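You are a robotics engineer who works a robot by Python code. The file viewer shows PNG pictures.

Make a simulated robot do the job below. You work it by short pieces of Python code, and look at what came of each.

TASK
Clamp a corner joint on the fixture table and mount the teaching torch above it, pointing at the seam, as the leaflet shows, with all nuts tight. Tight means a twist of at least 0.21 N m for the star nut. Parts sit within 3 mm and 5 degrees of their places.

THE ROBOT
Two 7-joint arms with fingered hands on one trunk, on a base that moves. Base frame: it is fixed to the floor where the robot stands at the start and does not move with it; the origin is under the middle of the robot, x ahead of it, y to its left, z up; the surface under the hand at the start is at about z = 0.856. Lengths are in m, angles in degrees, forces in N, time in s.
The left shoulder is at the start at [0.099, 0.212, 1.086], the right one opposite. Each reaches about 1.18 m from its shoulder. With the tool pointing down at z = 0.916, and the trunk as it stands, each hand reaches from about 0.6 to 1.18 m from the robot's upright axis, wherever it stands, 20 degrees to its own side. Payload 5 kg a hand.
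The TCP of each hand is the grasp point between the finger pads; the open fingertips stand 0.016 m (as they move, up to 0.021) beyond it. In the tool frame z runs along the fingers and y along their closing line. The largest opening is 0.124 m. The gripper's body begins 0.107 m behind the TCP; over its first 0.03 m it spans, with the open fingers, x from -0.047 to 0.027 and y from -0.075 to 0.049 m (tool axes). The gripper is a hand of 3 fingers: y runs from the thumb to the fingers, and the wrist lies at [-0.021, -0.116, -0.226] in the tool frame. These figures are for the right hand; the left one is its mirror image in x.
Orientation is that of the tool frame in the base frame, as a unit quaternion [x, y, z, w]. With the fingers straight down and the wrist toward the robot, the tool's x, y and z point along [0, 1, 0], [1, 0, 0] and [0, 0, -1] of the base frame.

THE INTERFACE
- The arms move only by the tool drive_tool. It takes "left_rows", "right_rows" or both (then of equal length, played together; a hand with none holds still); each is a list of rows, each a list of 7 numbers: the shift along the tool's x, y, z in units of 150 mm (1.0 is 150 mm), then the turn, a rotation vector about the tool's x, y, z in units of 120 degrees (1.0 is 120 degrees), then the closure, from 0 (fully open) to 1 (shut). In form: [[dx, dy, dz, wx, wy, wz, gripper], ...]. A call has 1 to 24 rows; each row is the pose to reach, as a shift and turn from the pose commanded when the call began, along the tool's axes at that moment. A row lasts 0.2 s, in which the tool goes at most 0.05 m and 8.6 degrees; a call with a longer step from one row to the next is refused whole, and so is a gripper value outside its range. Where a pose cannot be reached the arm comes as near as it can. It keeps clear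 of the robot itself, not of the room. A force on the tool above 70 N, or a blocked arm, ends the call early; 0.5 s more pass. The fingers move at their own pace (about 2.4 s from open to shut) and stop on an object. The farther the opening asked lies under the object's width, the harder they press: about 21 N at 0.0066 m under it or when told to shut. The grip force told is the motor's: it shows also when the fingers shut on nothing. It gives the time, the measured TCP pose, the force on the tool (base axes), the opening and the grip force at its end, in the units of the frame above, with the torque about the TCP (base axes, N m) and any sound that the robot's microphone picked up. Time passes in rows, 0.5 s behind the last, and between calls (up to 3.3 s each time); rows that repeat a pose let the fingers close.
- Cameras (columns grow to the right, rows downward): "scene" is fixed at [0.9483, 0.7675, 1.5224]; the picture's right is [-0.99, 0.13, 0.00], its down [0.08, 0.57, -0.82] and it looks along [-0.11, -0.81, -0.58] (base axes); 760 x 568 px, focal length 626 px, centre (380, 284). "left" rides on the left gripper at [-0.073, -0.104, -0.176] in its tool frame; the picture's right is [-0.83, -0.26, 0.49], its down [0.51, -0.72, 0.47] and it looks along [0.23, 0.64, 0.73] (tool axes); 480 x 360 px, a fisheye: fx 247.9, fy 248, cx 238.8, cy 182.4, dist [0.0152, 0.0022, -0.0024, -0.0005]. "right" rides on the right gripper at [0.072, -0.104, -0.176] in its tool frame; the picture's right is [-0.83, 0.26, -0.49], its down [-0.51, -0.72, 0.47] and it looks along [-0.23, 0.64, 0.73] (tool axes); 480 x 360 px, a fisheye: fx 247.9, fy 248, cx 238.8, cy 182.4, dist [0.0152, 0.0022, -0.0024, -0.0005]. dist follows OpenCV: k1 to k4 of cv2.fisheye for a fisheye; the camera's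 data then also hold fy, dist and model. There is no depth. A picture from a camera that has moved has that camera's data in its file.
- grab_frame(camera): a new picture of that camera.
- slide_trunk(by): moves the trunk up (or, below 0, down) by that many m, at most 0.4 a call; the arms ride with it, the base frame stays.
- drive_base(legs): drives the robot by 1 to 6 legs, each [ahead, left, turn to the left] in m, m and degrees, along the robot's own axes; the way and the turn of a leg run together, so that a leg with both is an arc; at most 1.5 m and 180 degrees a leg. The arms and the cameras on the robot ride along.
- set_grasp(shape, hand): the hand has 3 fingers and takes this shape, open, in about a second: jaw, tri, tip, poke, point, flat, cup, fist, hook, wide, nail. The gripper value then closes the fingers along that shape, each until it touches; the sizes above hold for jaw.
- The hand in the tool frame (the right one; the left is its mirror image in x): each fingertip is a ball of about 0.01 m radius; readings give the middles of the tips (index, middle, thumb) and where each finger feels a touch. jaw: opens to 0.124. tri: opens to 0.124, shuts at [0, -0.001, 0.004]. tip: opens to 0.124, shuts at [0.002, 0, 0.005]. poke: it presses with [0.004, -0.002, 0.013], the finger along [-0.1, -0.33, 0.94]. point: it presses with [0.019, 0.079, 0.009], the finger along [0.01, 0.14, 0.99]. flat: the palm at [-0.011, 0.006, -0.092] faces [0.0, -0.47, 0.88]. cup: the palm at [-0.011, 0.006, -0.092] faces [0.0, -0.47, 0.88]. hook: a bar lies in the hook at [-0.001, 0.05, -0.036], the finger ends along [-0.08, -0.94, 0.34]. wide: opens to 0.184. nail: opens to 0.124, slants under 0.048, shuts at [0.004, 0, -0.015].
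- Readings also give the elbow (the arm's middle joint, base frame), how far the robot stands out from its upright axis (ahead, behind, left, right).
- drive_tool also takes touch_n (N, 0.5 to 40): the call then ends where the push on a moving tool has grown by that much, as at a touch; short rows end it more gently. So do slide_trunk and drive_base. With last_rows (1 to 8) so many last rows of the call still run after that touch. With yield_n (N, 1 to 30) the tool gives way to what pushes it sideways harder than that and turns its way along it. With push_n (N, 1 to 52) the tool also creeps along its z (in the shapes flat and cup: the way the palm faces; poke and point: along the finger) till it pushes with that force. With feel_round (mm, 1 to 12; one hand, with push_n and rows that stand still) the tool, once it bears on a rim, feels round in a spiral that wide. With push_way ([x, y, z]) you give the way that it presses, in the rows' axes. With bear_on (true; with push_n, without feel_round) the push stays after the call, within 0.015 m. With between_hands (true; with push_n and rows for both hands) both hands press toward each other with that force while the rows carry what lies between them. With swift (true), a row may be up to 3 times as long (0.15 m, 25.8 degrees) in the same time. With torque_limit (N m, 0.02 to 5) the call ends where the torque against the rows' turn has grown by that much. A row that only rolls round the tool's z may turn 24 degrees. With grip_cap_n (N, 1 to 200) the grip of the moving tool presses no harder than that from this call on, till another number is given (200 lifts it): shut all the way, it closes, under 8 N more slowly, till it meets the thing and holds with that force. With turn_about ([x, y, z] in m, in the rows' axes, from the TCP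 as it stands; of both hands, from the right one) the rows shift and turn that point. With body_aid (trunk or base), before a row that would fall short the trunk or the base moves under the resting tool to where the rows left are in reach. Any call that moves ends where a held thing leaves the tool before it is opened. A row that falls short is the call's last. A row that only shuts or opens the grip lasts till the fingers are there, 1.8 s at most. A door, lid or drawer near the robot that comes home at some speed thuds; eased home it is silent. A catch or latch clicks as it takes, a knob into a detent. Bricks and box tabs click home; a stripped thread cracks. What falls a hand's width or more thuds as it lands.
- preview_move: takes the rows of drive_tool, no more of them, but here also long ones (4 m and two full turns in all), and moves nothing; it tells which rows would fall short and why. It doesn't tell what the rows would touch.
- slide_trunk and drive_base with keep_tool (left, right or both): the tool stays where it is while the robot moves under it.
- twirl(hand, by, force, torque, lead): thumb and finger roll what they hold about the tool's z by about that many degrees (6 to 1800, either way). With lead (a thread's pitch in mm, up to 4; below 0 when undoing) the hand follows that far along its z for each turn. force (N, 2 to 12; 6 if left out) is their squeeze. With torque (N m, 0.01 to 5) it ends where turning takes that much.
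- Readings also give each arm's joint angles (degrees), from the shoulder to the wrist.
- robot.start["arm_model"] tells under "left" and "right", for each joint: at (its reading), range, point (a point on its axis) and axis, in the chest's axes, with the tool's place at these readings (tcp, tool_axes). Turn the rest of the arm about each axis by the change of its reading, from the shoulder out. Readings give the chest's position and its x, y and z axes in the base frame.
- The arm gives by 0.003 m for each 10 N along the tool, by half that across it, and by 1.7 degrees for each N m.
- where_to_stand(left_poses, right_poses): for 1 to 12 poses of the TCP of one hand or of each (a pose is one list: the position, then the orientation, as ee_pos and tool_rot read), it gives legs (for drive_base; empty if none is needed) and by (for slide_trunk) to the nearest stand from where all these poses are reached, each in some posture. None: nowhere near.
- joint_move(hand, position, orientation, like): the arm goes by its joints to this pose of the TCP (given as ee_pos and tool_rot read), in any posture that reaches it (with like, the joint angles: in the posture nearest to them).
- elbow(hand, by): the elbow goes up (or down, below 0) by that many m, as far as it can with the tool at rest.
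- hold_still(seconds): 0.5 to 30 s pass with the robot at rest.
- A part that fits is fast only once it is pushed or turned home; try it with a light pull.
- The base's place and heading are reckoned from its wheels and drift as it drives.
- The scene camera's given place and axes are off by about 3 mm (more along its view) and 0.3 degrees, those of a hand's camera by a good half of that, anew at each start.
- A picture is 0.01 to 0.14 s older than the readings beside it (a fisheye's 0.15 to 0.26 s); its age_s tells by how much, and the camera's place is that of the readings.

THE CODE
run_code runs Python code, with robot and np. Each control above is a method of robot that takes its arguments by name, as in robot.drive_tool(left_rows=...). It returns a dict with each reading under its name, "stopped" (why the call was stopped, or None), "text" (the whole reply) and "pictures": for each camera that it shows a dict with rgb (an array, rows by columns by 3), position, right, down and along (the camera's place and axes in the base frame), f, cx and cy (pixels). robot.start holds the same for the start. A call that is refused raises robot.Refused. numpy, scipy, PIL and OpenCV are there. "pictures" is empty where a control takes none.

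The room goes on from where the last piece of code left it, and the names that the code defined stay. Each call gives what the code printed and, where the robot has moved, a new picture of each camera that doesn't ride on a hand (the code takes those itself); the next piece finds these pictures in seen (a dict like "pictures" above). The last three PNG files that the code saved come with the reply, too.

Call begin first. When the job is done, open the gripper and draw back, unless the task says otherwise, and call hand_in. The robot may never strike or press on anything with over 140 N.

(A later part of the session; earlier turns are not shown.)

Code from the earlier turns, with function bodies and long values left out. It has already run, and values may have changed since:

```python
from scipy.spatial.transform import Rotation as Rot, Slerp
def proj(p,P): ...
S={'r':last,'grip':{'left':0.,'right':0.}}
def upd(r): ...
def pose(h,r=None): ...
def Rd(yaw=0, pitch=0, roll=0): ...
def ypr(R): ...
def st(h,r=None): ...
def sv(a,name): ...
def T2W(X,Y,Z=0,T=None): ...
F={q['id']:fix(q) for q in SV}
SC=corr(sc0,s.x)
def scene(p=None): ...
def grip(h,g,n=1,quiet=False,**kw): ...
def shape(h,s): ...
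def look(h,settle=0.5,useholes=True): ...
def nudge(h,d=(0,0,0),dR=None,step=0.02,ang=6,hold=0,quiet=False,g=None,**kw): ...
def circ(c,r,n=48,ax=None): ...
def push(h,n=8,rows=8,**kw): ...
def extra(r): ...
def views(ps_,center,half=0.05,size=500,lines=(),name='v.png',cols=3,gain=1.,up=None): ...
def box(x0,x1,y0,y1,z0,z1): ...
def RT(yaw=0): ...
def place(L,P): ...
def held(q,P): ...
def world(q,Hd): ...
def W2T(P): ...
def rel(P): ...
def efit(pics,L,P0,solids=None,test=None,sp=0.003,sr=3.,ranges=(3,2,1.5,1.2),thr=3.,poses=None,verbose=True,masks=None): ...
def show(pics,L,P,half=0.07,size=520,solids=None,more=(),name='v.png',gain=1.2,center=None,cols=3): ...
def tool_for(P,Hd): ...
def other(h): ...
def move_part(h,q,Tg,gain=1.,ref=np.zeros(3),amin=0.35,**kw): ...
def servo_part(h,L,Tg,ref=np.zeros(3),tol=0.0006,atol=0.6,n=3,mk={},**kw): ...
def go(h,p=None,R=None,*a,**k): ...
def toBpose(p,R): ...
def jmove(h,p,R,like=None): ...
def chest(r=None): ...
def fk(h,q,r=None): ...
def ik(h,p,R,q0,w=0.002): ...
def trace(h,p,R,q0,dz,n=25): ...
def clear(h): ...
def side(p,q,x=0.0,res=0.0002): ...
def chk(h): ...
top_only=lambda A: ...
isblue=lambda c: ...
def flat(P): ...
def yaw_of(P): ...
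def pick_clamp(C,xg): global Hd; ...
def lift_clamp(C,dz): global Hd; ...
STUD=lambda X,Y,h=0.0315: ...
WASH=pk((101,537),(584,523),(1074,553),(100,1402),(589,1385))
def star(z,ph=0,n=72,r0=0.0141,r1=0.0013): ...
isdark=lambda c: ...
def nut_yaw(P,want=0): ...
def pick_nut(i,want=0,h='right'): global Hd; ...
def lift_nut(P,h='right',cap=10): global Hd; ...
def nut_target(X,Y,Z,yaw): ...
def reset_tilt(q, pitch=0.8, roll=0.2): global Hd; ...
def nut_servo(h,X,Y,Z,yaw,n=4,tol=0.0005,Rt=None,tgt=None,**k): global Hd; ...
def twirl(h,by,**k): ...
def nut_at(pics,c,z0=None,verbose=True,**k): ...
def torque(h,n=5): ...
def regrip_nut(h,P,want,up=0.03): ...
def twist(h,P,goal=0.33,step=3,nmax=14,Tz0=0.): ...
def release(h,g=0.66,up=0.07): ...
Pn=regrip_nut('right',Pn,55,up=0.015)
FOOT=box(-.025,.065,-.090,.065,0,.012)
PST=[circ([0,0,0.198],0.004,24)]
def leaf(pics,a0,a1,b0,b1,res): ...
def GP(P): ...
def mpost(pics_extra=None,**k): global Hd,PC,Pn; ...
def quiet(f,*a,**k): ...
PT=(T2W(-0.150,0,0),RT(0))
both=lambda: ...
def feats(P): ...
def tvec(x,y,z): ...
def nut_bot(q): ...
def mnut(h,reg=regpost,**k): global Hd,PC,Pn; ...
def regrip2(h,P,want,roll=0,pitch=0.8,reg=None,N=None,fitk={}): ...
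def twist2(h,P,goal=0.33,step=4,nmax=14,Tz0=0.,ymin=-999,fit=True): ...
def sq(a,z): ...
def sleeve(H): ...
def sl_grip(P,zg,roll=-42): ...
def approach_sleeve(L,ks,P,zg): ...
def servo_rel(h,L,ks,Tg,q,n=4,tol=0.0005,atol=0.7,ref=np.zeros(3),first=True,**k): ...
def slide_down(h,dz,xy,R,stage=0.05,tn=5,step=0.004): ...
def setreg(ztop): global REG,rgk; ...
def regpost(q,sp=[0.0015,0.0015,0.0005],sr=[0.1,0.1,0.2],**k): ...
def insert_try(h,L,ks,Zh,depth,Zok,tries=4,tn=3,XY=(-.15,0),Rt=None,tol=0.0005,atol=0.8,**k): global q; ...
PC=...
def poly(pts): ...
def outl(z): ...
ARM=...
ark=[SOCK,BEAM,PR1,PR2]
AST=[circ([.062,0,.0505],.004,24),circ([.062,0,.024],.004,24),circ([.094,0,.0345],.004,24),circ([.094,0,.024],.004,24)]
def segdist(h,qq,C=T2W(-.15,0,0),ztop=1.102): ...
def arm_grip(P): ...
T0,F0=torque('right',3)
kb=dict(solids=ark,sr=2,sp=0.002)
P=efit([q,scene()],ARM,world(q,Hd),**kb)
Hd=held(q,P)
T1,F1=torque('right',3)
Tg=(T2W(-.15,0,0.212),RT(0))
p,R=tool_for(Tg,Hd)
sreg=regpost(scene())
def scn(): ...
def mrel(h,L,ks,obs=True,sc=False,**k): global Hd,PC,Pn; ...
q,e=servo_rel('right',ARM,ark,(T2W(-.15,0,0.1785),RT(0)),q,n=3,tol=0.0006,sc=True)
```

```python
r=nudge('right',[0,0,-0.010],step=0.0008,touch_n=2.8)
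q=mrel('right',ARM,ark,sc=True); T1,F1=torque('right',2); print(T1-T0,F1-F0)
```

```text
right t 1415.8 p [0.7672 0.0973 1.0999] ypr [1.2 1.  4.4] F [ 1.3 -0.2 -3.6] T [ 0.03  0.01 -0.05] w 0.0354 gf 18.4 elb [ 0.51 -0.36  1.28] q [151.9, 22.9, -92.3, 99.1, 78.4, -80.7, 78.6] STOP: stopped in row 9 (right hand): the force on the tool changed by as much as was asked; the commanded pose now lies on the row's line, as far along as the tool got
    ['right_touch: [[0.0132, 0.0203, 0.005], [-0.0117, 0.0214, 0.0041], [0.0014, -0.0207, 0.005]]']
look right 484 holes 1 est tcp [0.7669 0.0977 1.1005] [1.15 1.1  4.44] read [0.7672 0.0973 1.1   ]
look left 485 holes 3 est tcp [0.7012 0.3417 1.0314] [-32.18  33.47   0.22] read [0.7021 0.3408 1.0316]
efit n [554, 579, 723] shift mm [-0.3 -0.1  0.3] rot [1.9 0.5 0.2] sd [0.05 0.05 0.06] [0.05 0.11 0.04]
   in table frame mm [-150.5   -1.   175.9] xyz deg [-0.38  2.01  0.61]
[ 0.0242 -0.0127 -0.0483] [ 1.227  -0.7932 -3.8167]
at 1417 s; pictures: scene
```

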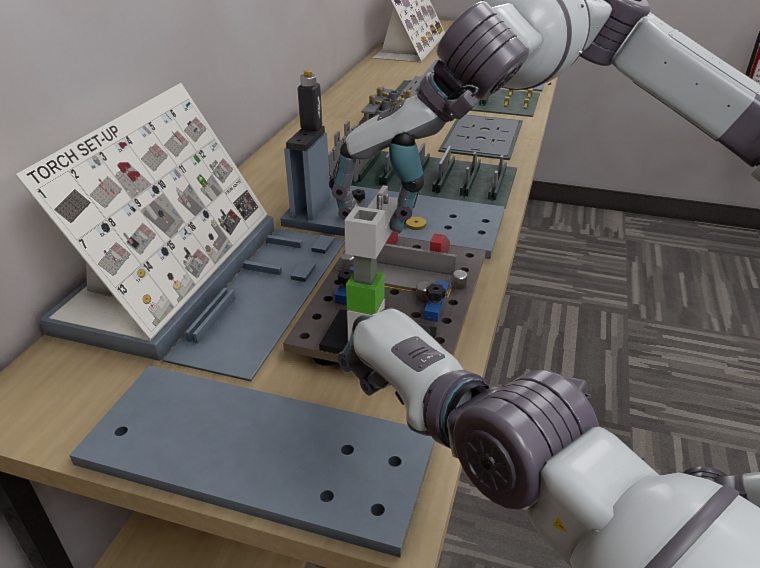

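```python
ok=insert_try('right',ARM,ark,0.1768,0.008,0.173,tries=3,tn=2.8,tol=0.0004,atol=0.7,sc=True); print(ok)
T1,F1=torque('right',2); print(T1-T0,F1-F0)
```

```text
err [0.5 1.  0.9] 2.13
look right 486 holes 1 est tcp [0.7662 0.0985 1.1031] [0.73 1.71 2.49] read [0.7665 0.0979 1.1027]
look left 487 holes 3 est tcp [0.7013 0.3417 1.0314] [-32.21  33.5    0.23] read [0.7021 0.3408 1.0316]
efit n [575, 634, 709] shift mm [0.  0.  0.2] rot [-1.  -0.2  0.1] sd [0.05 0.05 0.06] [0.05 0.11 0.04]
   in table frame mm [-150.2   -0.4  175.7] xyz deg [ 0.31 -0.87  0.02]
   err [0.2 0.4 1.1] 0.92
look right 488 holes 2 est tcp [0.7674 0.0982 1.1029] [0.64 1.43 2.96] read [0.7669 0.0985 1.1034]
look left 489 holes 3 est tcp [0.7013 0.3416 1.0314] [-32.18  33.48   0.21] read [0.7022 0.3407 1.0316]
efit n [572, 557, 728] shift mm [-0.1  0.   0.2] rot [-0.   0.1  0.1] sd [0.05 0.05 0.06] [0.05 0.11 0.04]
   in table frame mm [-150.3    0.3  175.8] xyz deg [-0.02 -0.26  0.11]
   err [ 0.3 -0.3  1. ] 0.29
right t 1422.0 p [0.768  0.0976 1.0962] ypr [0.6 1.4 2.9] F [-0.6  0.2 -4.3] T [ 0.   -0.01  0.01] w 0.0353 gf 18.4 elb [ 0.52 -0.36  1.28] q [152.0, 22.1, -92.8, 99.1, 77.5, -81.7, 79.0]  
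    ['right_touch: [[0.0139, 0.0208, 0.0049], [-0.0126, 0.0209, 0.005], [0.0001, -0.0219, 0.0038]]']
look right 490 holes 2 est tcp [0.7676 0.0984 1.0959] [0.65 1.43 3.  ] read [0.768  0.0976 1.0962]
look left 491 holes 3 est tcp [0.7014 0.3415 1.0313] [-32.17  33.46   0.19] read [0.7022 0.3408 1.0315]
efit n [562, 695, 717] shift mm [ 0.  -0.2 -0.3] rot [-0.4  0.1 -0.2] sd [0.05 0.05 0.06] [0.05 0.11 0.04]
   in table frame mm [-149.     0.2  168.1] xyz deg [-0.13 -0.69 -0.23]
True
[-0.017   0.0289 -0.0083] [ 0.145  -0.3552 -4.7167]
at 1424 s; pictures: scene
```

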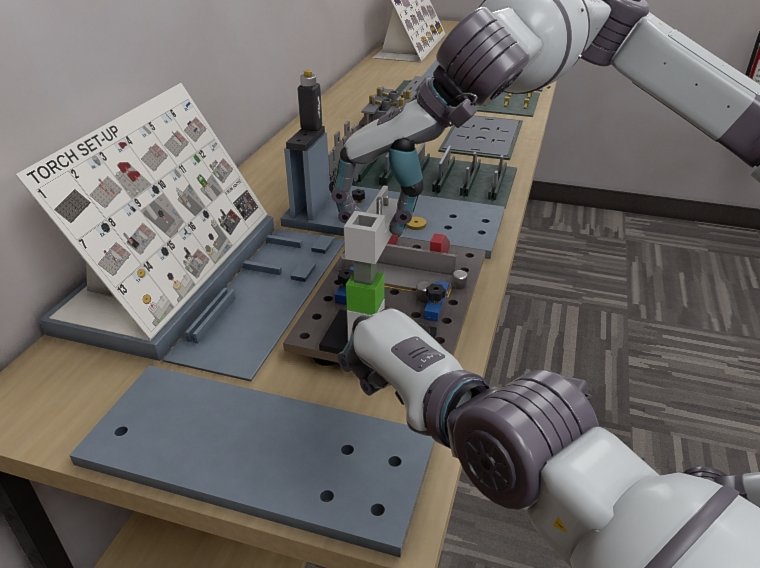

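```python
Rk=pose('right')[1]
for i in range(8):
    Z=W2T(Pn[0])[2]
    if Z<0.1285: break
    dz=min(0.012,Z-0.127+0.002)
    p=pose('right')[0]
    r=go('right',[0.7675,0.0983,p[2]-dz],Rk,step=0.0015,touch_n=4,quiet=True)
    q=quiet(mrel,'right',ARM,ark,sc=True); rel(Pn); st('right')
    if r['stopped'] and W2T(Pn[0])[2]>0.1285 and (RT().inv()*Pn[1]).magnitude()>0.025: break
T1,F1=torque('right',2); print(T1-T0,F1-F0)
show(PC,ARM+AST,Pn,solids=ark,half=0.11,size=600,more=[place(REG+PST,PT)],center=T2W(-.10,0,0.15))
```

```text
in table frame mm [-149.2    0.4  156.3] xyz deg [ 0.07 -0.45 -0.31]
right t 1426.2 p [0.7674 0.0974 1.0832] ypr [0.6 1.4 2.9] F [-1.1  0.2 -4.2] T [ 0.03 -0.01  0.01] w 0.0355 gf 17.6 elb [ 0.52 -0.36  1.27] q [151.2, 22.3, -93.0, 99.8, 76.6, -81.4, 79.7]  
   in table frame mm [-149.5    0.7  144.7] xyz deg [ 0.11 -0.08 -0.49]
right t 1429.0 p [0.7665 0.0984 1.0729] ypr [0.5 1.4 3. ] F [ 1.5 -3.4 -3.3] T [ 0.01  0.   -0.02] w 0.0355 gf 17.7 elb [ 0.52 -0.36  1.26] q [150.2, 22.3, -93.7, 100.6, 75.5, -80.8, 80.7]  
   in table frame mm [-149.4    2.6  131.6] xyz deg [ 0.6   0.17 -0.49]
right t 1431.8 p [0.7681 0.0978 1.06  ] ypr [0.7 1.5 3. ] F [-0.8 -0.8 -4.7] T [0.03 0.01 0.01] w 0.0355 gf 18.4 elb [ 0.52 -0.36  1.26] q [149.3, 22.5, -94.0, 101.1, 74.5, -80.4, 81.2]  
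   in table frame mm [-149.6    0.5  126.8] xyz deg [ 0.04  0.31 -0.71]
right t 1433.7 p [0.7664 0.0993 1.0547] ypr [0.6 1.  2.8] F [ 1.9 -1.8 -2.3] T [ 0.01  0.02 -0.06] w 0.0355 gf 17.9 elb [ 0.52 -0.36  1.26] q [148.9, 22.4, -94.1, 101.2, 74.5, -80.6, 81.4]  
[-0.018  -0.0046 -0.0483] [ 2.6079 -2.3595 -3.2167]
at 1435 s; pictures: scene, v.png
```

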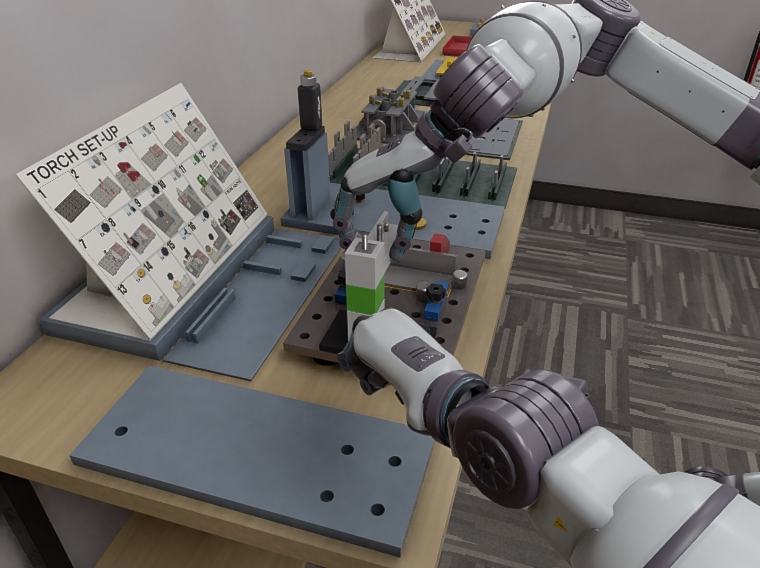

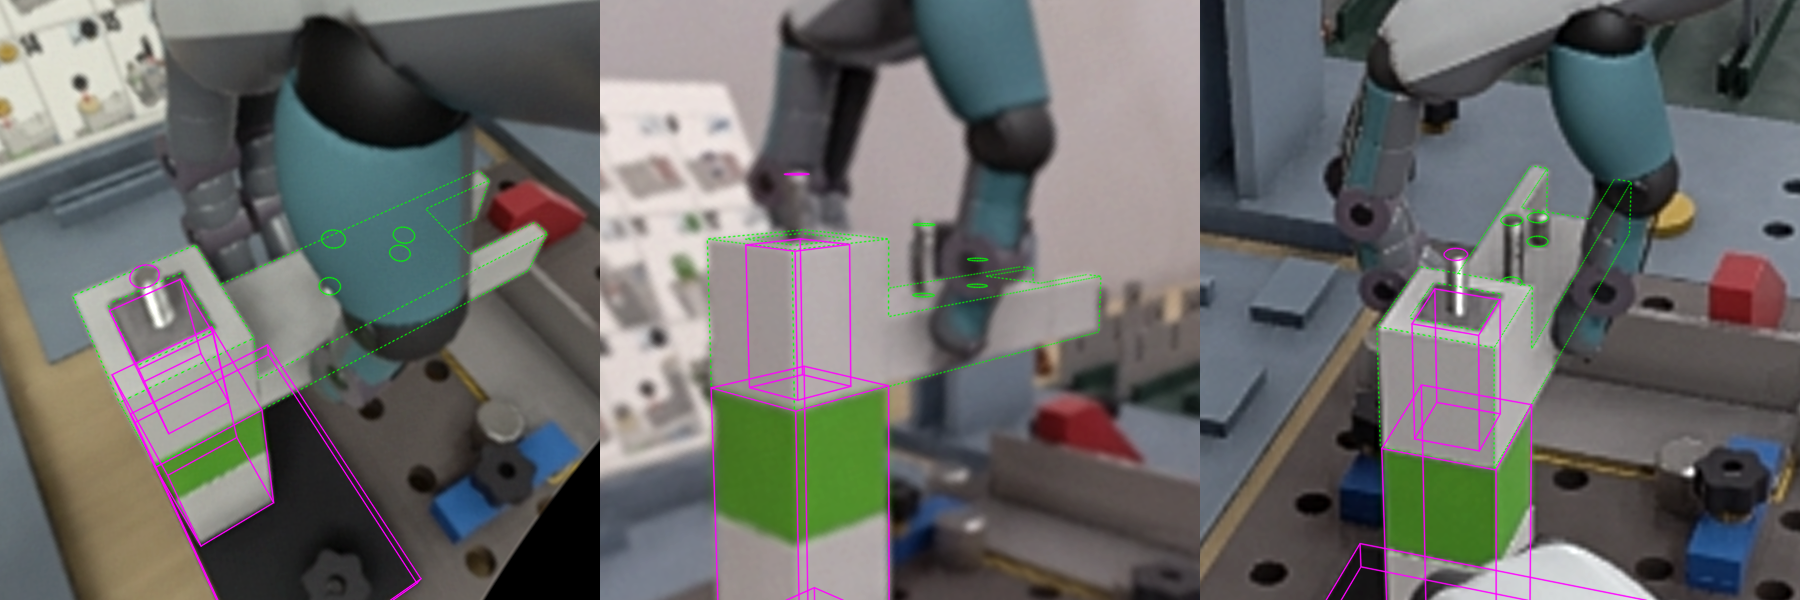

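```python
grip('right',0.52,3,quiet=True); nudge('right',[0,0,0.085],step=0.01,touch_n=4,quiet=True)
q=regpost(look('right')); PC=[q,regpost(look('left',0)),scn()]
ARM2=efit(PC,ARM,(T2W(-.15,0,0.127),RT(0)),solids=ark,sr=1,sp=0.002); rel(ARM2)
go('right',[0.76,-0.15,1.13],Rd(0,0),step=0.03,quiet=True)
shape('right','nail')
go('right',[0.80,-0.29,0.96],Rd(0,0),step=0.03); clear('right')
for g in (0.5,0.6,0.65,0.7,0.8):
    r=grip('right',g,2,quiet=True); print(g,r['right_grip_width'],r['right_fingertips'])
grip('right',0.6,2,quiet=True)
q=look('right'); sv(q['rgb'],'r.png')
views([q,scene(),F[343]],WASH,half=0.04,size=600,gain=1.1,lines=[[circ(WASH,0.021),circ(WASH-[0,0,0.0065],0.021),circ(WASH,0.0043)]])
```

```text
look right 500 holes 1 est tcp [0.7656 0.1005 1.1383] [0.76 1.04 2.83] read [0.7647 0.101  1.1384]
look left 501 holes 3 est tcp [0.7014 0.3417 1.0316] [-32.27  33.48   0.19] read [0.7029 0.3422 1.032 ]
efit n [572, 710, 783] shift mm [ 0.3 -0.6 -0.9] rot [ 0.7 -0.1 -0.2] sd [0.06 0.07 0.07] [0.06 0.15 0.05]
   in table frame mm [-149.7    0.5  126.9] xyz deg [ 0.13  0.73 -0.16]
right t 1446.2 p [ 0.8004 -0.2907  0.9572] ypr [-0.2 -0.2  0.4] F [ 1.4 -0.6 -0.5] T [ 0.03  0.03 -0.01] w 0.1215 gf 0.0 elb [ 0.36 -0.61  1.13] q [137.7, 60.8, -91.7, 107.9, 70.1, -71.3, 50.8]  
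    right elbow [ 0.36 -0.61  1.13] wrist [ 0.69 -0.31  1.18] lowest over bench 1.066
0.5 0.0621 [[0.0009, 0.0407, -0.0026], [-0.0131, -0.0041, -0.0568], [-0.0005, -0.0423, -0.0045]]
0.6 0.0502 [[0.0027, 0.0325, -0.0137], [-0.0131, -0.0037, -0.0577], [0.0032, -0.0336, -0.0141]]
0.65 0.0436 [[0.003, 0.032, -0.0153], [-0.0131, -0.0041, -0.056], [0.0031, -0.0315, -0.0164]]
0.7 0.0377 [[0.0045, 0.0282, -0.0158], [-0.0133, -0.0035, -0.0559], [0.0038, -0.0305, -0.017]]
0.8 0.0239 [[0.0053, 0.023, -0.0138], [-0.0133, -0.0035, -0.0559], [0.0028, -0.0232, -0.016]]
look right 502 holes 1 est tcp [ 0.8    -0.2884  0.9556] [-0.2  -0.2   0.27] read [ 0.8004 -0.2884  0.9556]
at 1454 s; pictures: scene, r.png, v.png
```

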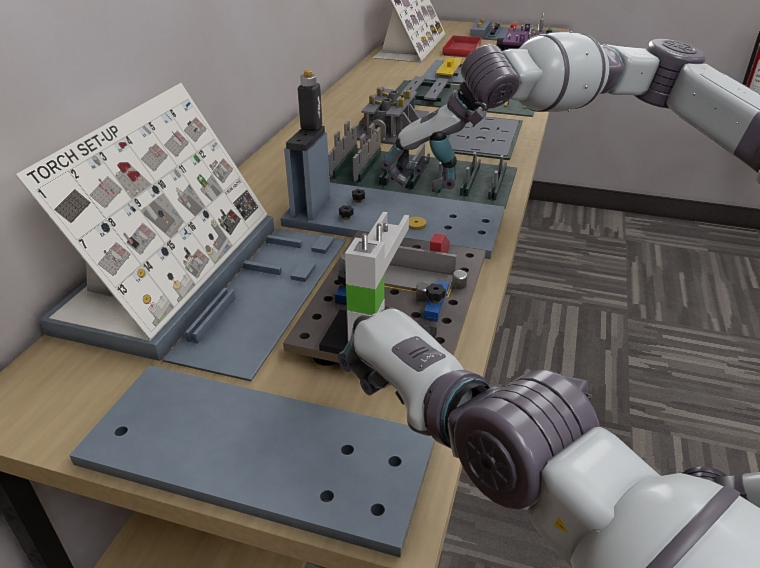

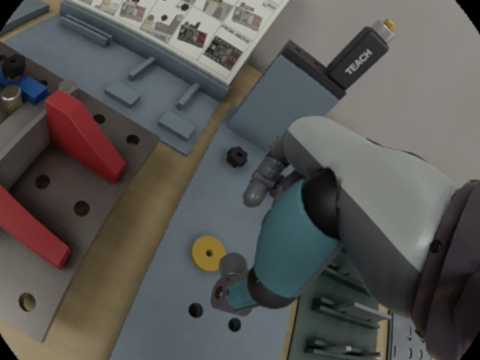

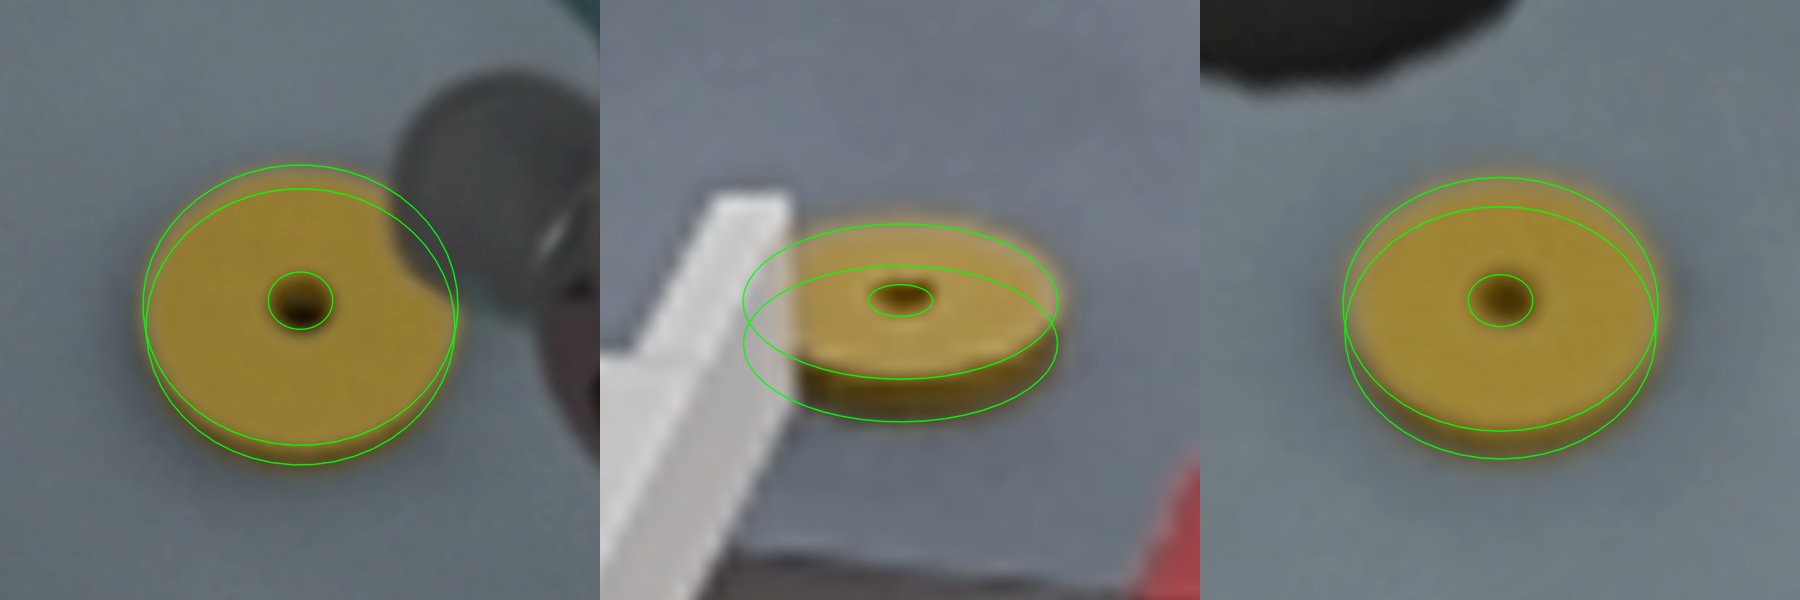

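```python
print(type(im_nail), getattr(im_nail,'shape',None))
p,R=pose('right')
views([scene(),look('left',0),look('right',0)],p+[0,0,0.02],half=0.06,size=600,gain=1.4)
try:
    sv(im_nail if isinstance(im_nail,np.ndarray) else im_nail['rgb'],'g.png')
except Exception as e: print(e)
```

```text
<class 'tuple'> None
look left 503 holes 3 est tcp [0.7012 0.3419 1.0316] [-32.23  33.48   0.15] read [0.7029 0.3422 1.032 ]
look right 504 holes 1 est tcp [ 0.8    -0.2884  0.9556] [-0.2  -0.2   0.27] read [ 0.8004 -0.2884  0.9556]
tuple indices must be integers or slices, not str
at 1454 s; pictures: v.png
```

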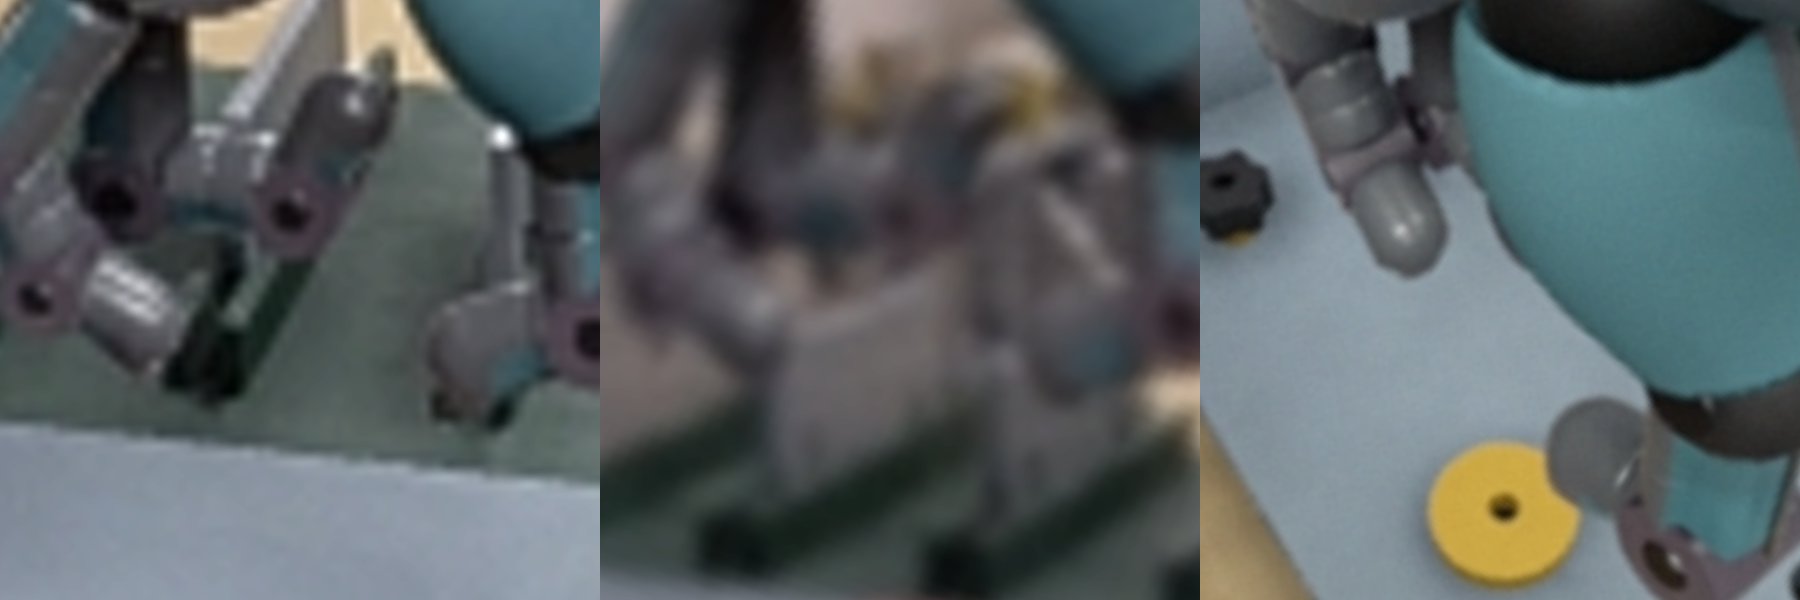

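```python
WS=[circ([0,0,0],0.021,64),circ([0,0,-0.006],0.021,64),circ([0,0,0],0.0044,24)]
wsk=[[circ([0,0,0],0.021,64),circ([0,0,-0.006],0.021,64)]]
isyel=lambda c:(c[:,0]>c[:,2]*1.6)&(c[:,1]>c[:,2]*1.3)
kw_=dict(solids=wsk,sr=[0.1,0.1,0.1],sp=[0.002,0.002,0.0002],test=isyel)
PWs=(np.array([WASH[0],WASH[1],0.875]),Rot.identity())
Rg=Rd(0,0.3,0.0)
def wg(P,z): 
    g=P[0]-Rg.apply([0.003,-0.0005,0]); g[2]=z; return g
for z in (0.90,0.885,0.885):
    q=look('right'); PWs=efit([q],WS,PWs,**kw_); e=wg(PWs,z)-q['ep']; print(PWs[0],e)
    if np.abs(e).max()<0.0009: break
    nudge('right',np.where(abs(e)<0.003,0.8*e,e),dR=Rg*q['eR'].inv(),step=0.006,touch_n=3,quiet=True)
q=look('right'); PWs=efit([q],WS,PWs,**kw_); e=wg(PWs,0.877)-q['ep']; print(PWs[0],e)
nudge('right',np.where(abs(e)<0.003,0.8*e,e),step=0.001,touch_n=2.5)
q=look('right'); PWs=efit([q],WS,PWs,**kw_); e=wg(PWs,0.877)-q['ep']; print(PWs[0],e,S['r']['right_fingertips'])
show([q,scene()],WS,PWs,solids=wsk,half=0.05,size=700,gain=1.3)
```

```text
look right 505 holes 1 est tcp [ 0.8    -0.2884  0.9556] [-0.2  -0.2   0.27] read [ 0.8004 -0.2884  0.9556]
efit n [107] shift mm [-0.6  0.4  0. ] rot [-0. -0.  0.] sd [0.14 0.14 0.2 ] [0.1 0.1 0.1]
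[ 0.8046 -0.2924  0.875 ] [ 0.0051 -0.007  -0.0556]
look right 506 holes 2 est tcp [ 0.808  -0.2969  0.9   ] [ 0.32  0.36 -0.21] read [ 0.808  -0.2971  0.9004]
efit n [97] shift mm [ 1.4 -1.7  0.1] rot [-0. -0.  0.] sd [0.15 0.12 0.2 ] [0.1 0.1 0.1]
[ 0.806  -0.2941  0.8751] [-0.0014 -0.0002 -0.015 ]
look right 507 holes 2 est tcp [ 0.8049 -0.2961  0.8856] [-0.08  0.21  0.35] read [ 0.8039 -0.2959  0.8855]
efit n [101] shift mm [-1.   0.1  0.1] rot [-0. -0.  0.] sd [0.16 0.12 0.19] [0.1 0.1 0.1]
[ 0.8051 -0.294   0.8752] [ 0.0007 -0.0009 -0.0006]
look right 508 holes 2 est tcp [ 0.8061 -0.2966  0.8845] [-0.13  0.4  -0.15] read [ 0.8058 -0.2963  0.8848]
efit n [101] shift mm [0.7 0.7 0.1] rot [-0. -0. -0.] sd [0.16 0.12 0.19] [0.1 0.1 0.1]
[ 0.8058 -0.2934  0.8752] [ 0.0001  0.0002 -0.0075]
right t 1462.7 p [ 0.8059 -0.2961  0.8781] ypr [-0.   0.3 -0.2] F [ 0.1  0.4 -0.3] T [0.02 0.01 0.03] w 0.0494 gf 0.0 elb [ 0.36 -0.62  1.1 ] q [130.3, 61.5, -93.3, 108.3, 62.8, -65.3, 53.3]  
look right 509 holes 2 est tcp [ 0.8058 -0.2968  0.8773] [-0.15  0.39 -0.18] read [ 0.8059 -0.2961  0.878 ]
efit n [105] shift mm [-0.5 -0.2  0.1] rot [-0.  0. -0.] sd [0.15 0.12 0.19] [0.1 0.1 0.1]
[ 0.8052 -0.2936  0.8753] [-0.0001  0.0002 -0.0003] [[0.0034, 0.0339, -0.0137], [-0.0124, -0.0036, -0.0567], [0.0035, -0.0353, -0.0151]]
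at 1463 s; pictures: scene, v.png
```

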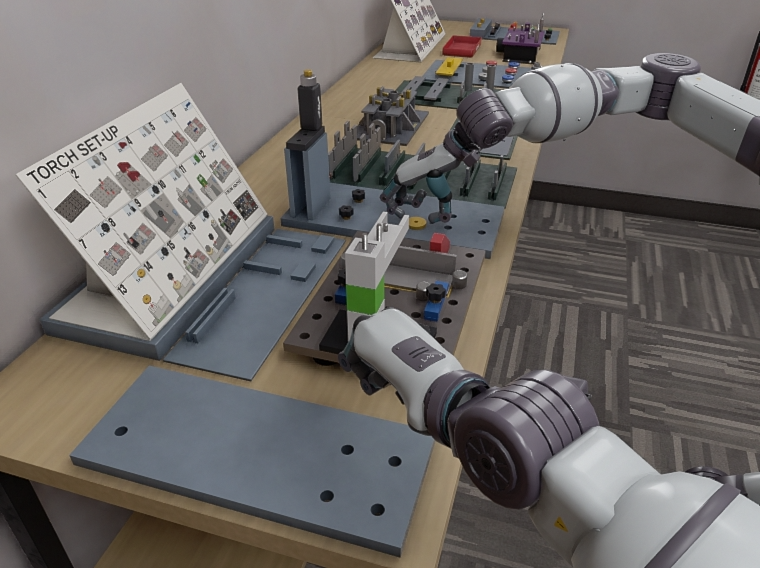

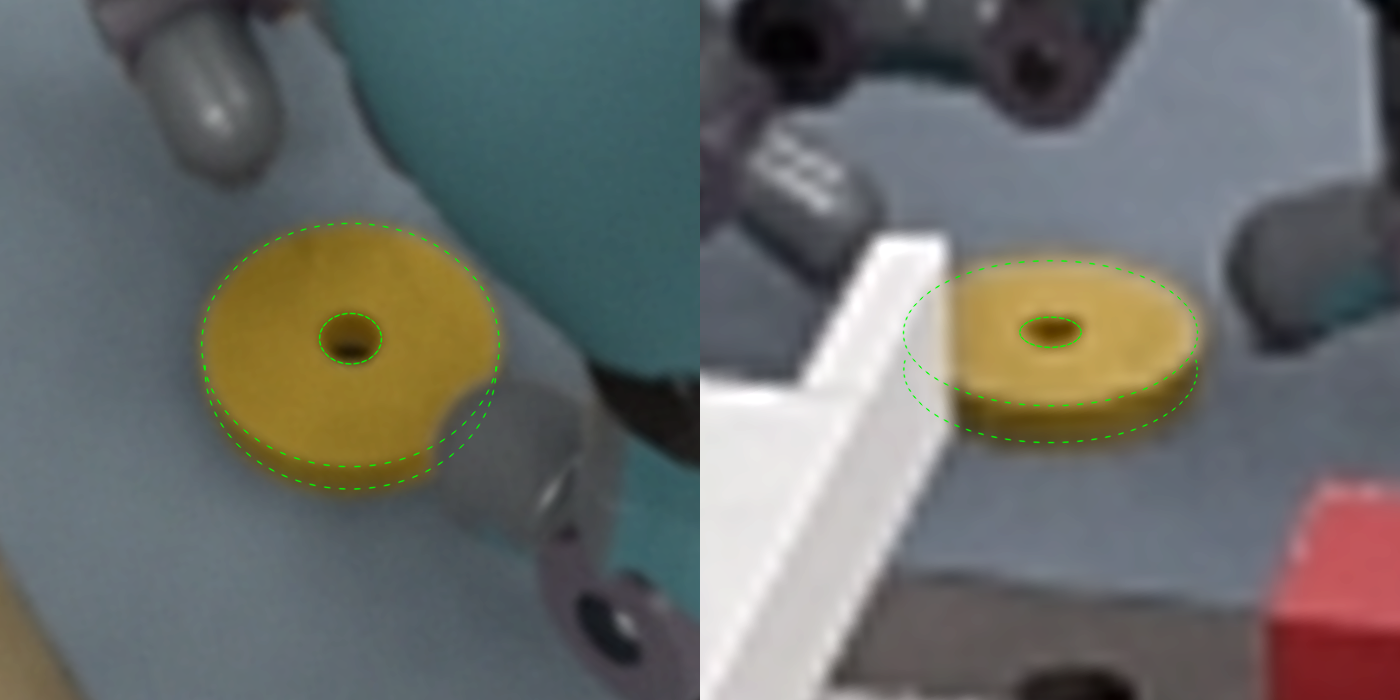

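```python
r=push('right',3,rows=14); print(r['right_fingertips'])
print(r['right_touch'] if 'right_touch' in r else None)
q=look('right',0)
show([q,scene()],WS,PWs,solids=wsk,half=0.05,size=500,gain=1.3,name='v2.png')
if pose('right')[0][2]<0.8745:
    S['grip']['right']=1.0
    r=upd(robot.drive_tool(right_rows=[[0,0,0,0,0,0,1.0]]*6,grip_cap_n=5,push_n=3)); st('right'); print(r['right_fingertips'],extra(r))
    nudge('right',[0,0,0.012],step=0.004,hold=1); print(S['r']['right_fingertips'])
    q=look('right'); PC=[q,scene()]
    P=efit(PC,WS,(PWs[0]+[0,0,0.010],PWs[1]),solids=wsk,sr=[6,6,0.1],sp=0.004,test=isyel,ranges=(6,4,3,2,1.5)); print(P[0],P[1].as_euler('xyz',degrees=True))
    show(PC,WS,P,solids=wsk,half=0.05,size=700,gain=1.3)
```

```text
right t 1466.1 p [ 0.8058 -0.2973  0.8669] ypr [-0.2  0.5 -0.2] F [-0.3 -0.3  3.2] T [ 0.03 -0.11  0.  ] w 0.0494 gf 0.1 elb [ 0.36 -0.61  1.1 ] q [129.2, 61.6, -93.3, 108.4, 61.5, -64.4, 53.9]  
    ['right_touch: [[0.0078, 0.0302, -0.0033], -, -]']
[[0.0034, 0.0339, -0.0137], [-0.0124, -0.0036, -0.0567], [0.0035, -0.0353, -0.0151]]
[[0.0078, 0.0302, -0.0033], None, None]
look right 510 holes 2 est tcp [ 0.8066 -0.2976  0.8667] [-0.18  0.63 -0.12] read [ 0.8058 -0.2973  0.8669]
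right t 1468.9 p [ 0.8053 -0.298   0.8654] ypr [-0.1  0.4 -0.2] F [1.5 0.  3.3] T [ 0.01 -0.    0.  ] w 0.0364 gf 5.0 elb [ 0.36 -0.61  1.1 ] q [129.0, 61.6, -93.3, 108.4, 61.7, -64.6, 53.8]  
[[0.0034, 0.0283, -0.0152], [-0.0127, -0.0039, -0.0676], [0.0033, -0.029, -0.0175]] ['right_touch: [[0.0028, 0.0213, -0.0127], -, [0.0041, -0.0208, -0.0136]]']
right t 1470.4 p [ 0.8055 -0.2971  0.8756] ypr [-0.1  0.4 -0.2] F [-0.5 -0.2 -0.8] T [-0.02  0.02  0.01] w 0.0326 gf 4.8 elb [ 0.36 -0.61  1.1 ] q [129.5, 61.6, -92.6, 108.4, 62.5, -65.5, 53.2]  
    ['right_touch: [[0.0025, 0.0199, -0.0058], -, [0.0058, -0.0211, -0.0059]]']
[[0.0043, 0.0261, -0.0146], [-0.0127, -0.0044, -0.065], [0.0033, -0.028, -0.0166]]
look right 511 holes 2 est tcp [ 0.8059 -0.2982  0.8755] [-0.11  0.33 -0.14] read [ 0.8054 -0.2971  0.8755]
efit n [92, 99] shift mm [-0.3 -0.2 -5.6] rot [-1.6 -0.1  0. ] sd [0.27 0.18 0.35] [0.74 0.85 0.1 ]
[ 0.805  -0.2938  0.8797] [-1.6867 -0.1701  0.0028]
at 1471 s; pictures: scene, v2.png, v.png
```

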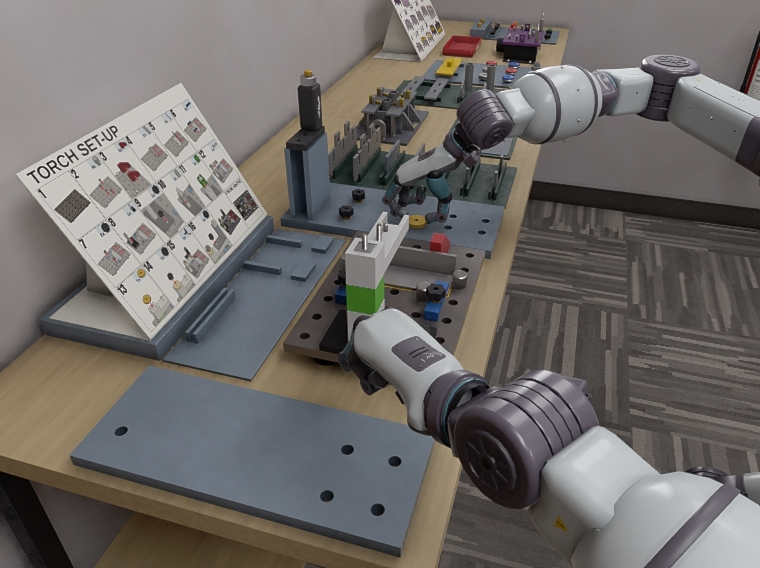

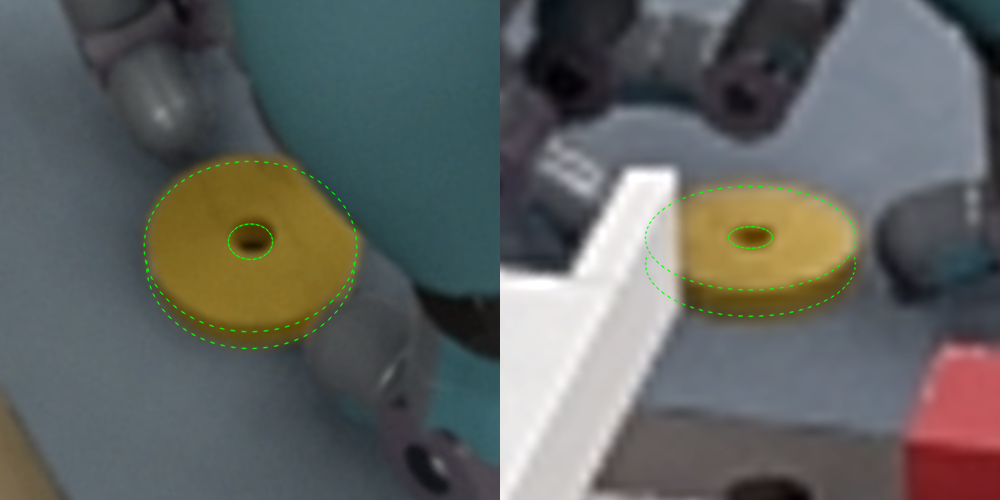

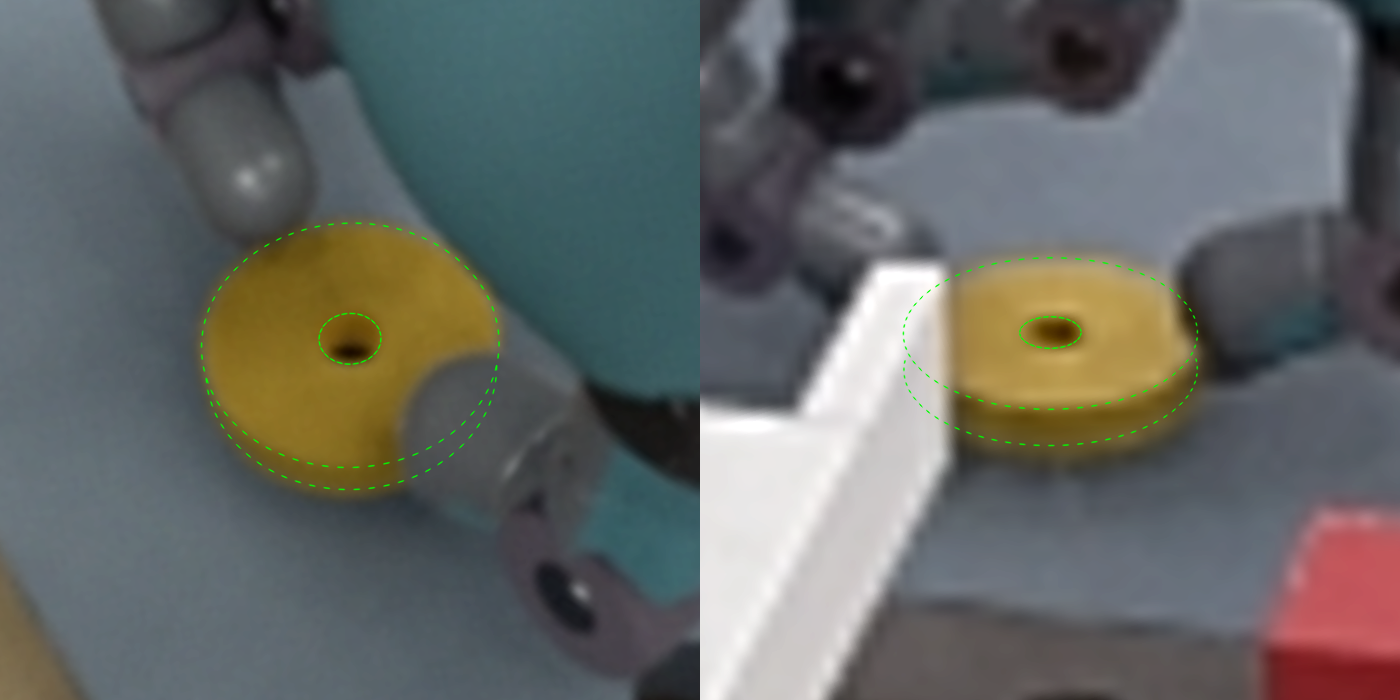

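```python
Hd=held(q,P); print(Hd[0])
kw2=dict(solids=wsk,sr=[4,4,0.1],sp=0.002,test=isyel,ranges=(4,3,2,1.5),verbose=False)
def mw():
    global Hd,PC,Pn
    q=quiet(look,'right'); PC=[q,scene()]; Pn=efit(PC,WS,world(q,Hd),**kw2); Hd=held(q,Pn); r=S['r']
    print('washer',Pn[0],Pn[1].as_euler('xyz',degrees=True).round(1),'in tool',Hd[0],'w',r['right_grip_width'],r.get('right_touch')); return q
nudge('right',[0,0,0.006],step=0.003,quiet=True); mw()
nudge('right',[-0.02,0.0,0],step=0.008,quiet=True); mw()
nudge('right',[0.01,0.02,0.004],step=0.008,quiet=True); mw()
upd(robot.hold_still(seconds=4)); q=mw(); print(torque('right',4))
show(PC,WS,Pn,solids=wsk,half=0.05,size=700,gain=1.3)
```

```text
[ 0.0044 -0.0009 -0.0043]
washer [ 0.804  -0.2922  0.887 ] [-1.6  0.5 -0.1] in tool [ 0.0046 -0.0014 -0.005 ] w 0.032 [[0.0016, 0.0199, -0.0053], None, [0.0068, -0.0212, -0.0056]]
washer [ 0.7847 -0.2934  0.8859] [-1.7 -0.5 -0.1] in tool [ 0.0042 -0.0008 -0.0039] w 0.0318 [[0.002, 0.0197, -0.0051], None, [0.0077, -0.0213, -0.0057]]
washer [ 0.7956 -0.2734  0.8896] [-1.9 -0.1 -0. ] in tool [ 0.0044 -0.0012 -0.0044] w 0.0318 [[0.0021, 0.0203, -0.0046], None, [0.0067, -0.0204, -0.0062]]
washer [ 0.7954 -0.2734  0.8891] [-3.8 -0.1 -0. ] in tool [ 0.0045 -0.0012 -0.0039] w 0.0313 [[0.0017, 0.0198, -0.0052], None, [0.0014, -0.0216, -0.0055]]
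(array([ 0.0052, -0.0114, -0.005 ]), array([-0.3984, -0.2108, -0.975 ]))
at 1482 s; pictures: scene, v.png
```

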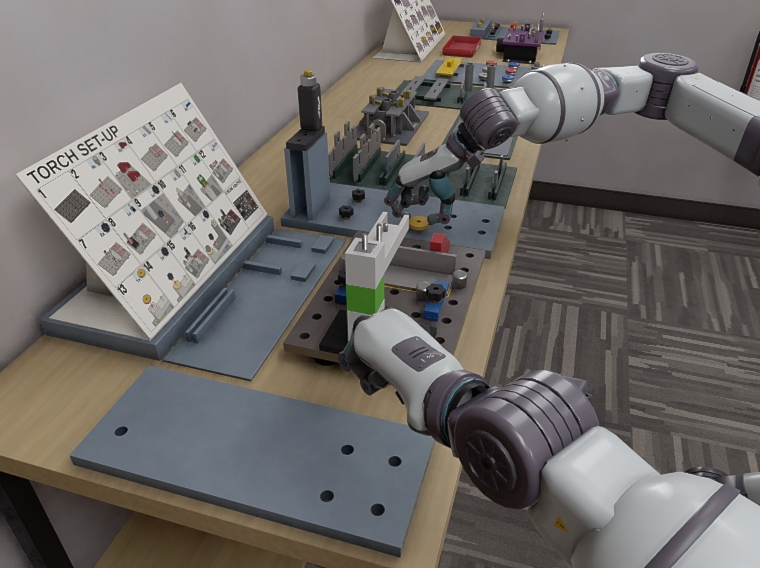

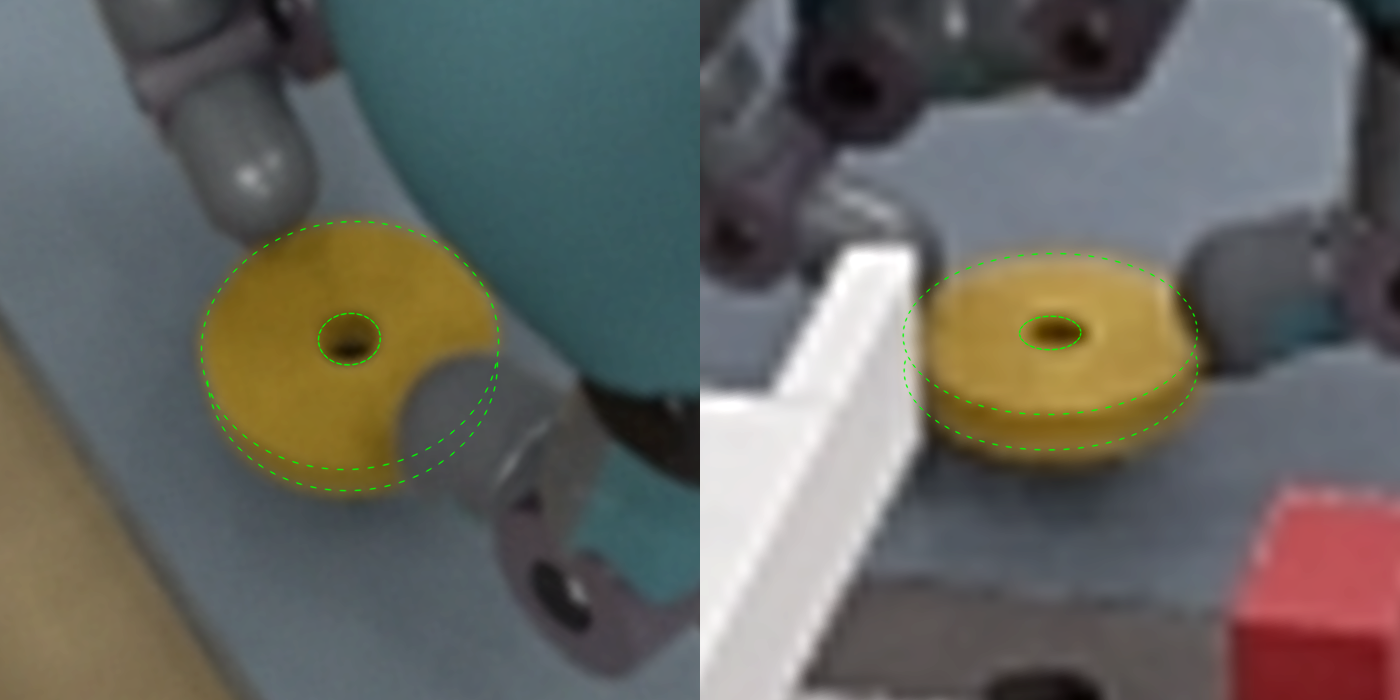

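```python
def wpix(q):
    a=np.asarray(q['rgb']).astype(float); m=(a[...,0]>1.7*a[...,2])&(a[...,1]>1.35*a[...,2])&(a[...,0]>70)
    c=proj(q,world(q,Hd)[0]); yy,xx=np.mgrid[:360,:480]; m&=np.hypot(xx-c[0],yy-c[1])<30
    g=a.sum(2); h=(np.hypot(xx-c[0],yy-c[1])<7); w=np.clip(np.median(g[m])*0.85-g,0,None)*h
    return np.round([xx[m].mean(),yy[m].mean(),m.sum(),(w*xx).sum()/w.sum(),(w*yy).sum()/w.sum()],2)
for i in sorted(F)[-5:]: print(i,wpix(F[i]))
for d in ([0.0,-0.04,0],[0,0.04,0],[0,0,0.02],[0,0,-0.02],[-0.04,0,0],[0.04,-0.02,0]):
    nudge('right',d,step=0.02,quiet=True); q=quiet(look,'right'); r=S['r']; print(wpix(q),r['right_grip_width'],r['right_fingertips'][0],r['right_fingertips'][2],r['right_touch'])
```

```text
511 [ 234.23  229.3  1455.    236.04  231.12]
512 [ 234.11  229.43 1465.    236.15  231.03]
513 [ 234.12  229.35 1485.    236.4   230.73]
514 [ 233.99  229.43 1459.    236.59  230.65]
515 [ 233.84  229.54 1448.    236.24  230.75]
[ 233.83  229.54 1457.    235.78  230.85] 0.0313 [0.0043, 0.0261, -0.0146] [0.0042, -0.0284, -0.0161] [[0.0023, 0.0195, -0.0052], None, [0.0013, -0.0205, -0.0051]]
[ 233.97  229.24 1441.    236.51  230.63] 0.0313 [0.0043, 0.0261, -0.0146] [0.0029, -0.0281, -0.0154] [[0.0026, 0.0203, -0.0044], None, [0.0001, -0.0199, -0.0059]]
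[ 234.08  229.66 1424.    238.14  229.83] 0.0313 [0.0043, 0.0261, -0.0146] [0.0029, -0.0281, -0.0154] [[0.0014, 0.0191, -0.0045], None, [0.005, -0.0222, -0.006]]
[ 234.23  229.67 1454.    236.55  230.82] 0.0313 [0.0043, 0.0261, -0.0146] [0.0029, -0.0281, -0.0154] [[0.003, 0.0204, -0.0053], None, [0.0053, -0.0208, -0.0059]]
[ 234.18  229.75 1452.    236.49  230.66] 0.0313 [0.0043, 0.0261, -0.0146] [0.0029, -0.0281, -0.0154] [[0.0018, 0.0197, -0.0045], None, [0.0052, -0.0209, -0.0064]]
[ 234.17  229.67 1471.    236.22  231.14] 0.0313 [0.0043, 0.0261, -0.0146] [0.0029, -0.0281, -0.0154] [[0.0023, 0.0202, -0.005], None, [0.0046, -0.0207, -0.0063]]
at 1491 s; pictures: scene
```

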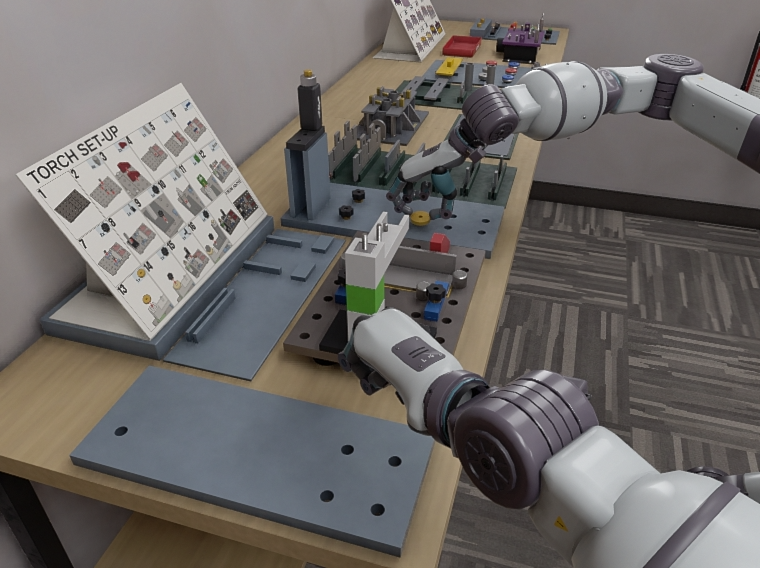

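```python
def relto(P): return (PT[1].inv().apply(P[0]-PT[0]),PT[1].inv()*P[1])
def setreg2(A):
    global REG,rgk
    B=box(-.021,.021,-.021,.021,.012,.127); Ar=relto(A)
    REG=FOOT+B+place(ARM,Ar); rgk=[FOOT,B]+[place(s,Ar) for s in ark]
setreg2(ARM2)
nudge('right',[0,0,0.235],step=0.015,quiet=True); chk('right')
tp=T2W(-.15,0,0.222); p=tp-pose('right')[1].apply(Hd[0])
go('right',p,Rd(0,0.3,0),step=0.018); chk('right')
WS=[circ([0,0,0],0.021,64),circ([0,0,-0.007],0.021,64),circ([0,0,0],0.0044,24)]; wsk=[WS[:2]]
q=mrel('right',WS,wsk,sc=True,sr=[4,4,0.1],test=isyel,ranges=(4,3,2,1.5))
show(PC,WS,Pn,solids=wsk,half=0.05,size=600,more=[place(REG+PST,PT)],center=T2W(-.15,0,0.2))
```

```text
w 0.0313 [[0.0024, 0.0199, -0.005], None, [0.0053, -0.0205, -0.0061]]
right t 1500.6 p [0.7682 0.142  1.1232] ypr [-0.   0.3 -0.2] F [-0.9  0.3 -0.8] T [-0.01  0.03 -0.01] w 0.0314 gf 5.0 elb [ 0.54 -0.3   1.26] q [146.7, 14.7, -84.7, 91.6, 74.3, -91.7, 75.9]  
    ['right_touch: [[0.0023, 0.0199, -0.0045], -, [0.0018, -0.021, -0.0066]]']
   w 0.0314 [[0.0023, 0.0199, -0.0045], None, [0.0018, -0.021, -0.0066]]
look right 522 holes 1 est tcp [0.7686 0.144  1.1225] [-0.08  0.24 -0.19] read [0.7682 0.1433 1.1223]
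look left 523 holes 2 est tcp [0.7026 0.3422 1.0319] [-32.06  33.56   0.15] read [0.703  0.3425 1.0319]
efit n [85, 96, 120] shift mm [-0.3  0.2  0.1] rot [-1.   0.3 -0. ] sd [0.12 0.11 0.11] [0.41 0.47 0.1 ]
   in table frame mm [-150.1    1.   221.6] xyz deg [-4.76  0.   89.52]
at 1501 s; pictures: scene, v.png
```

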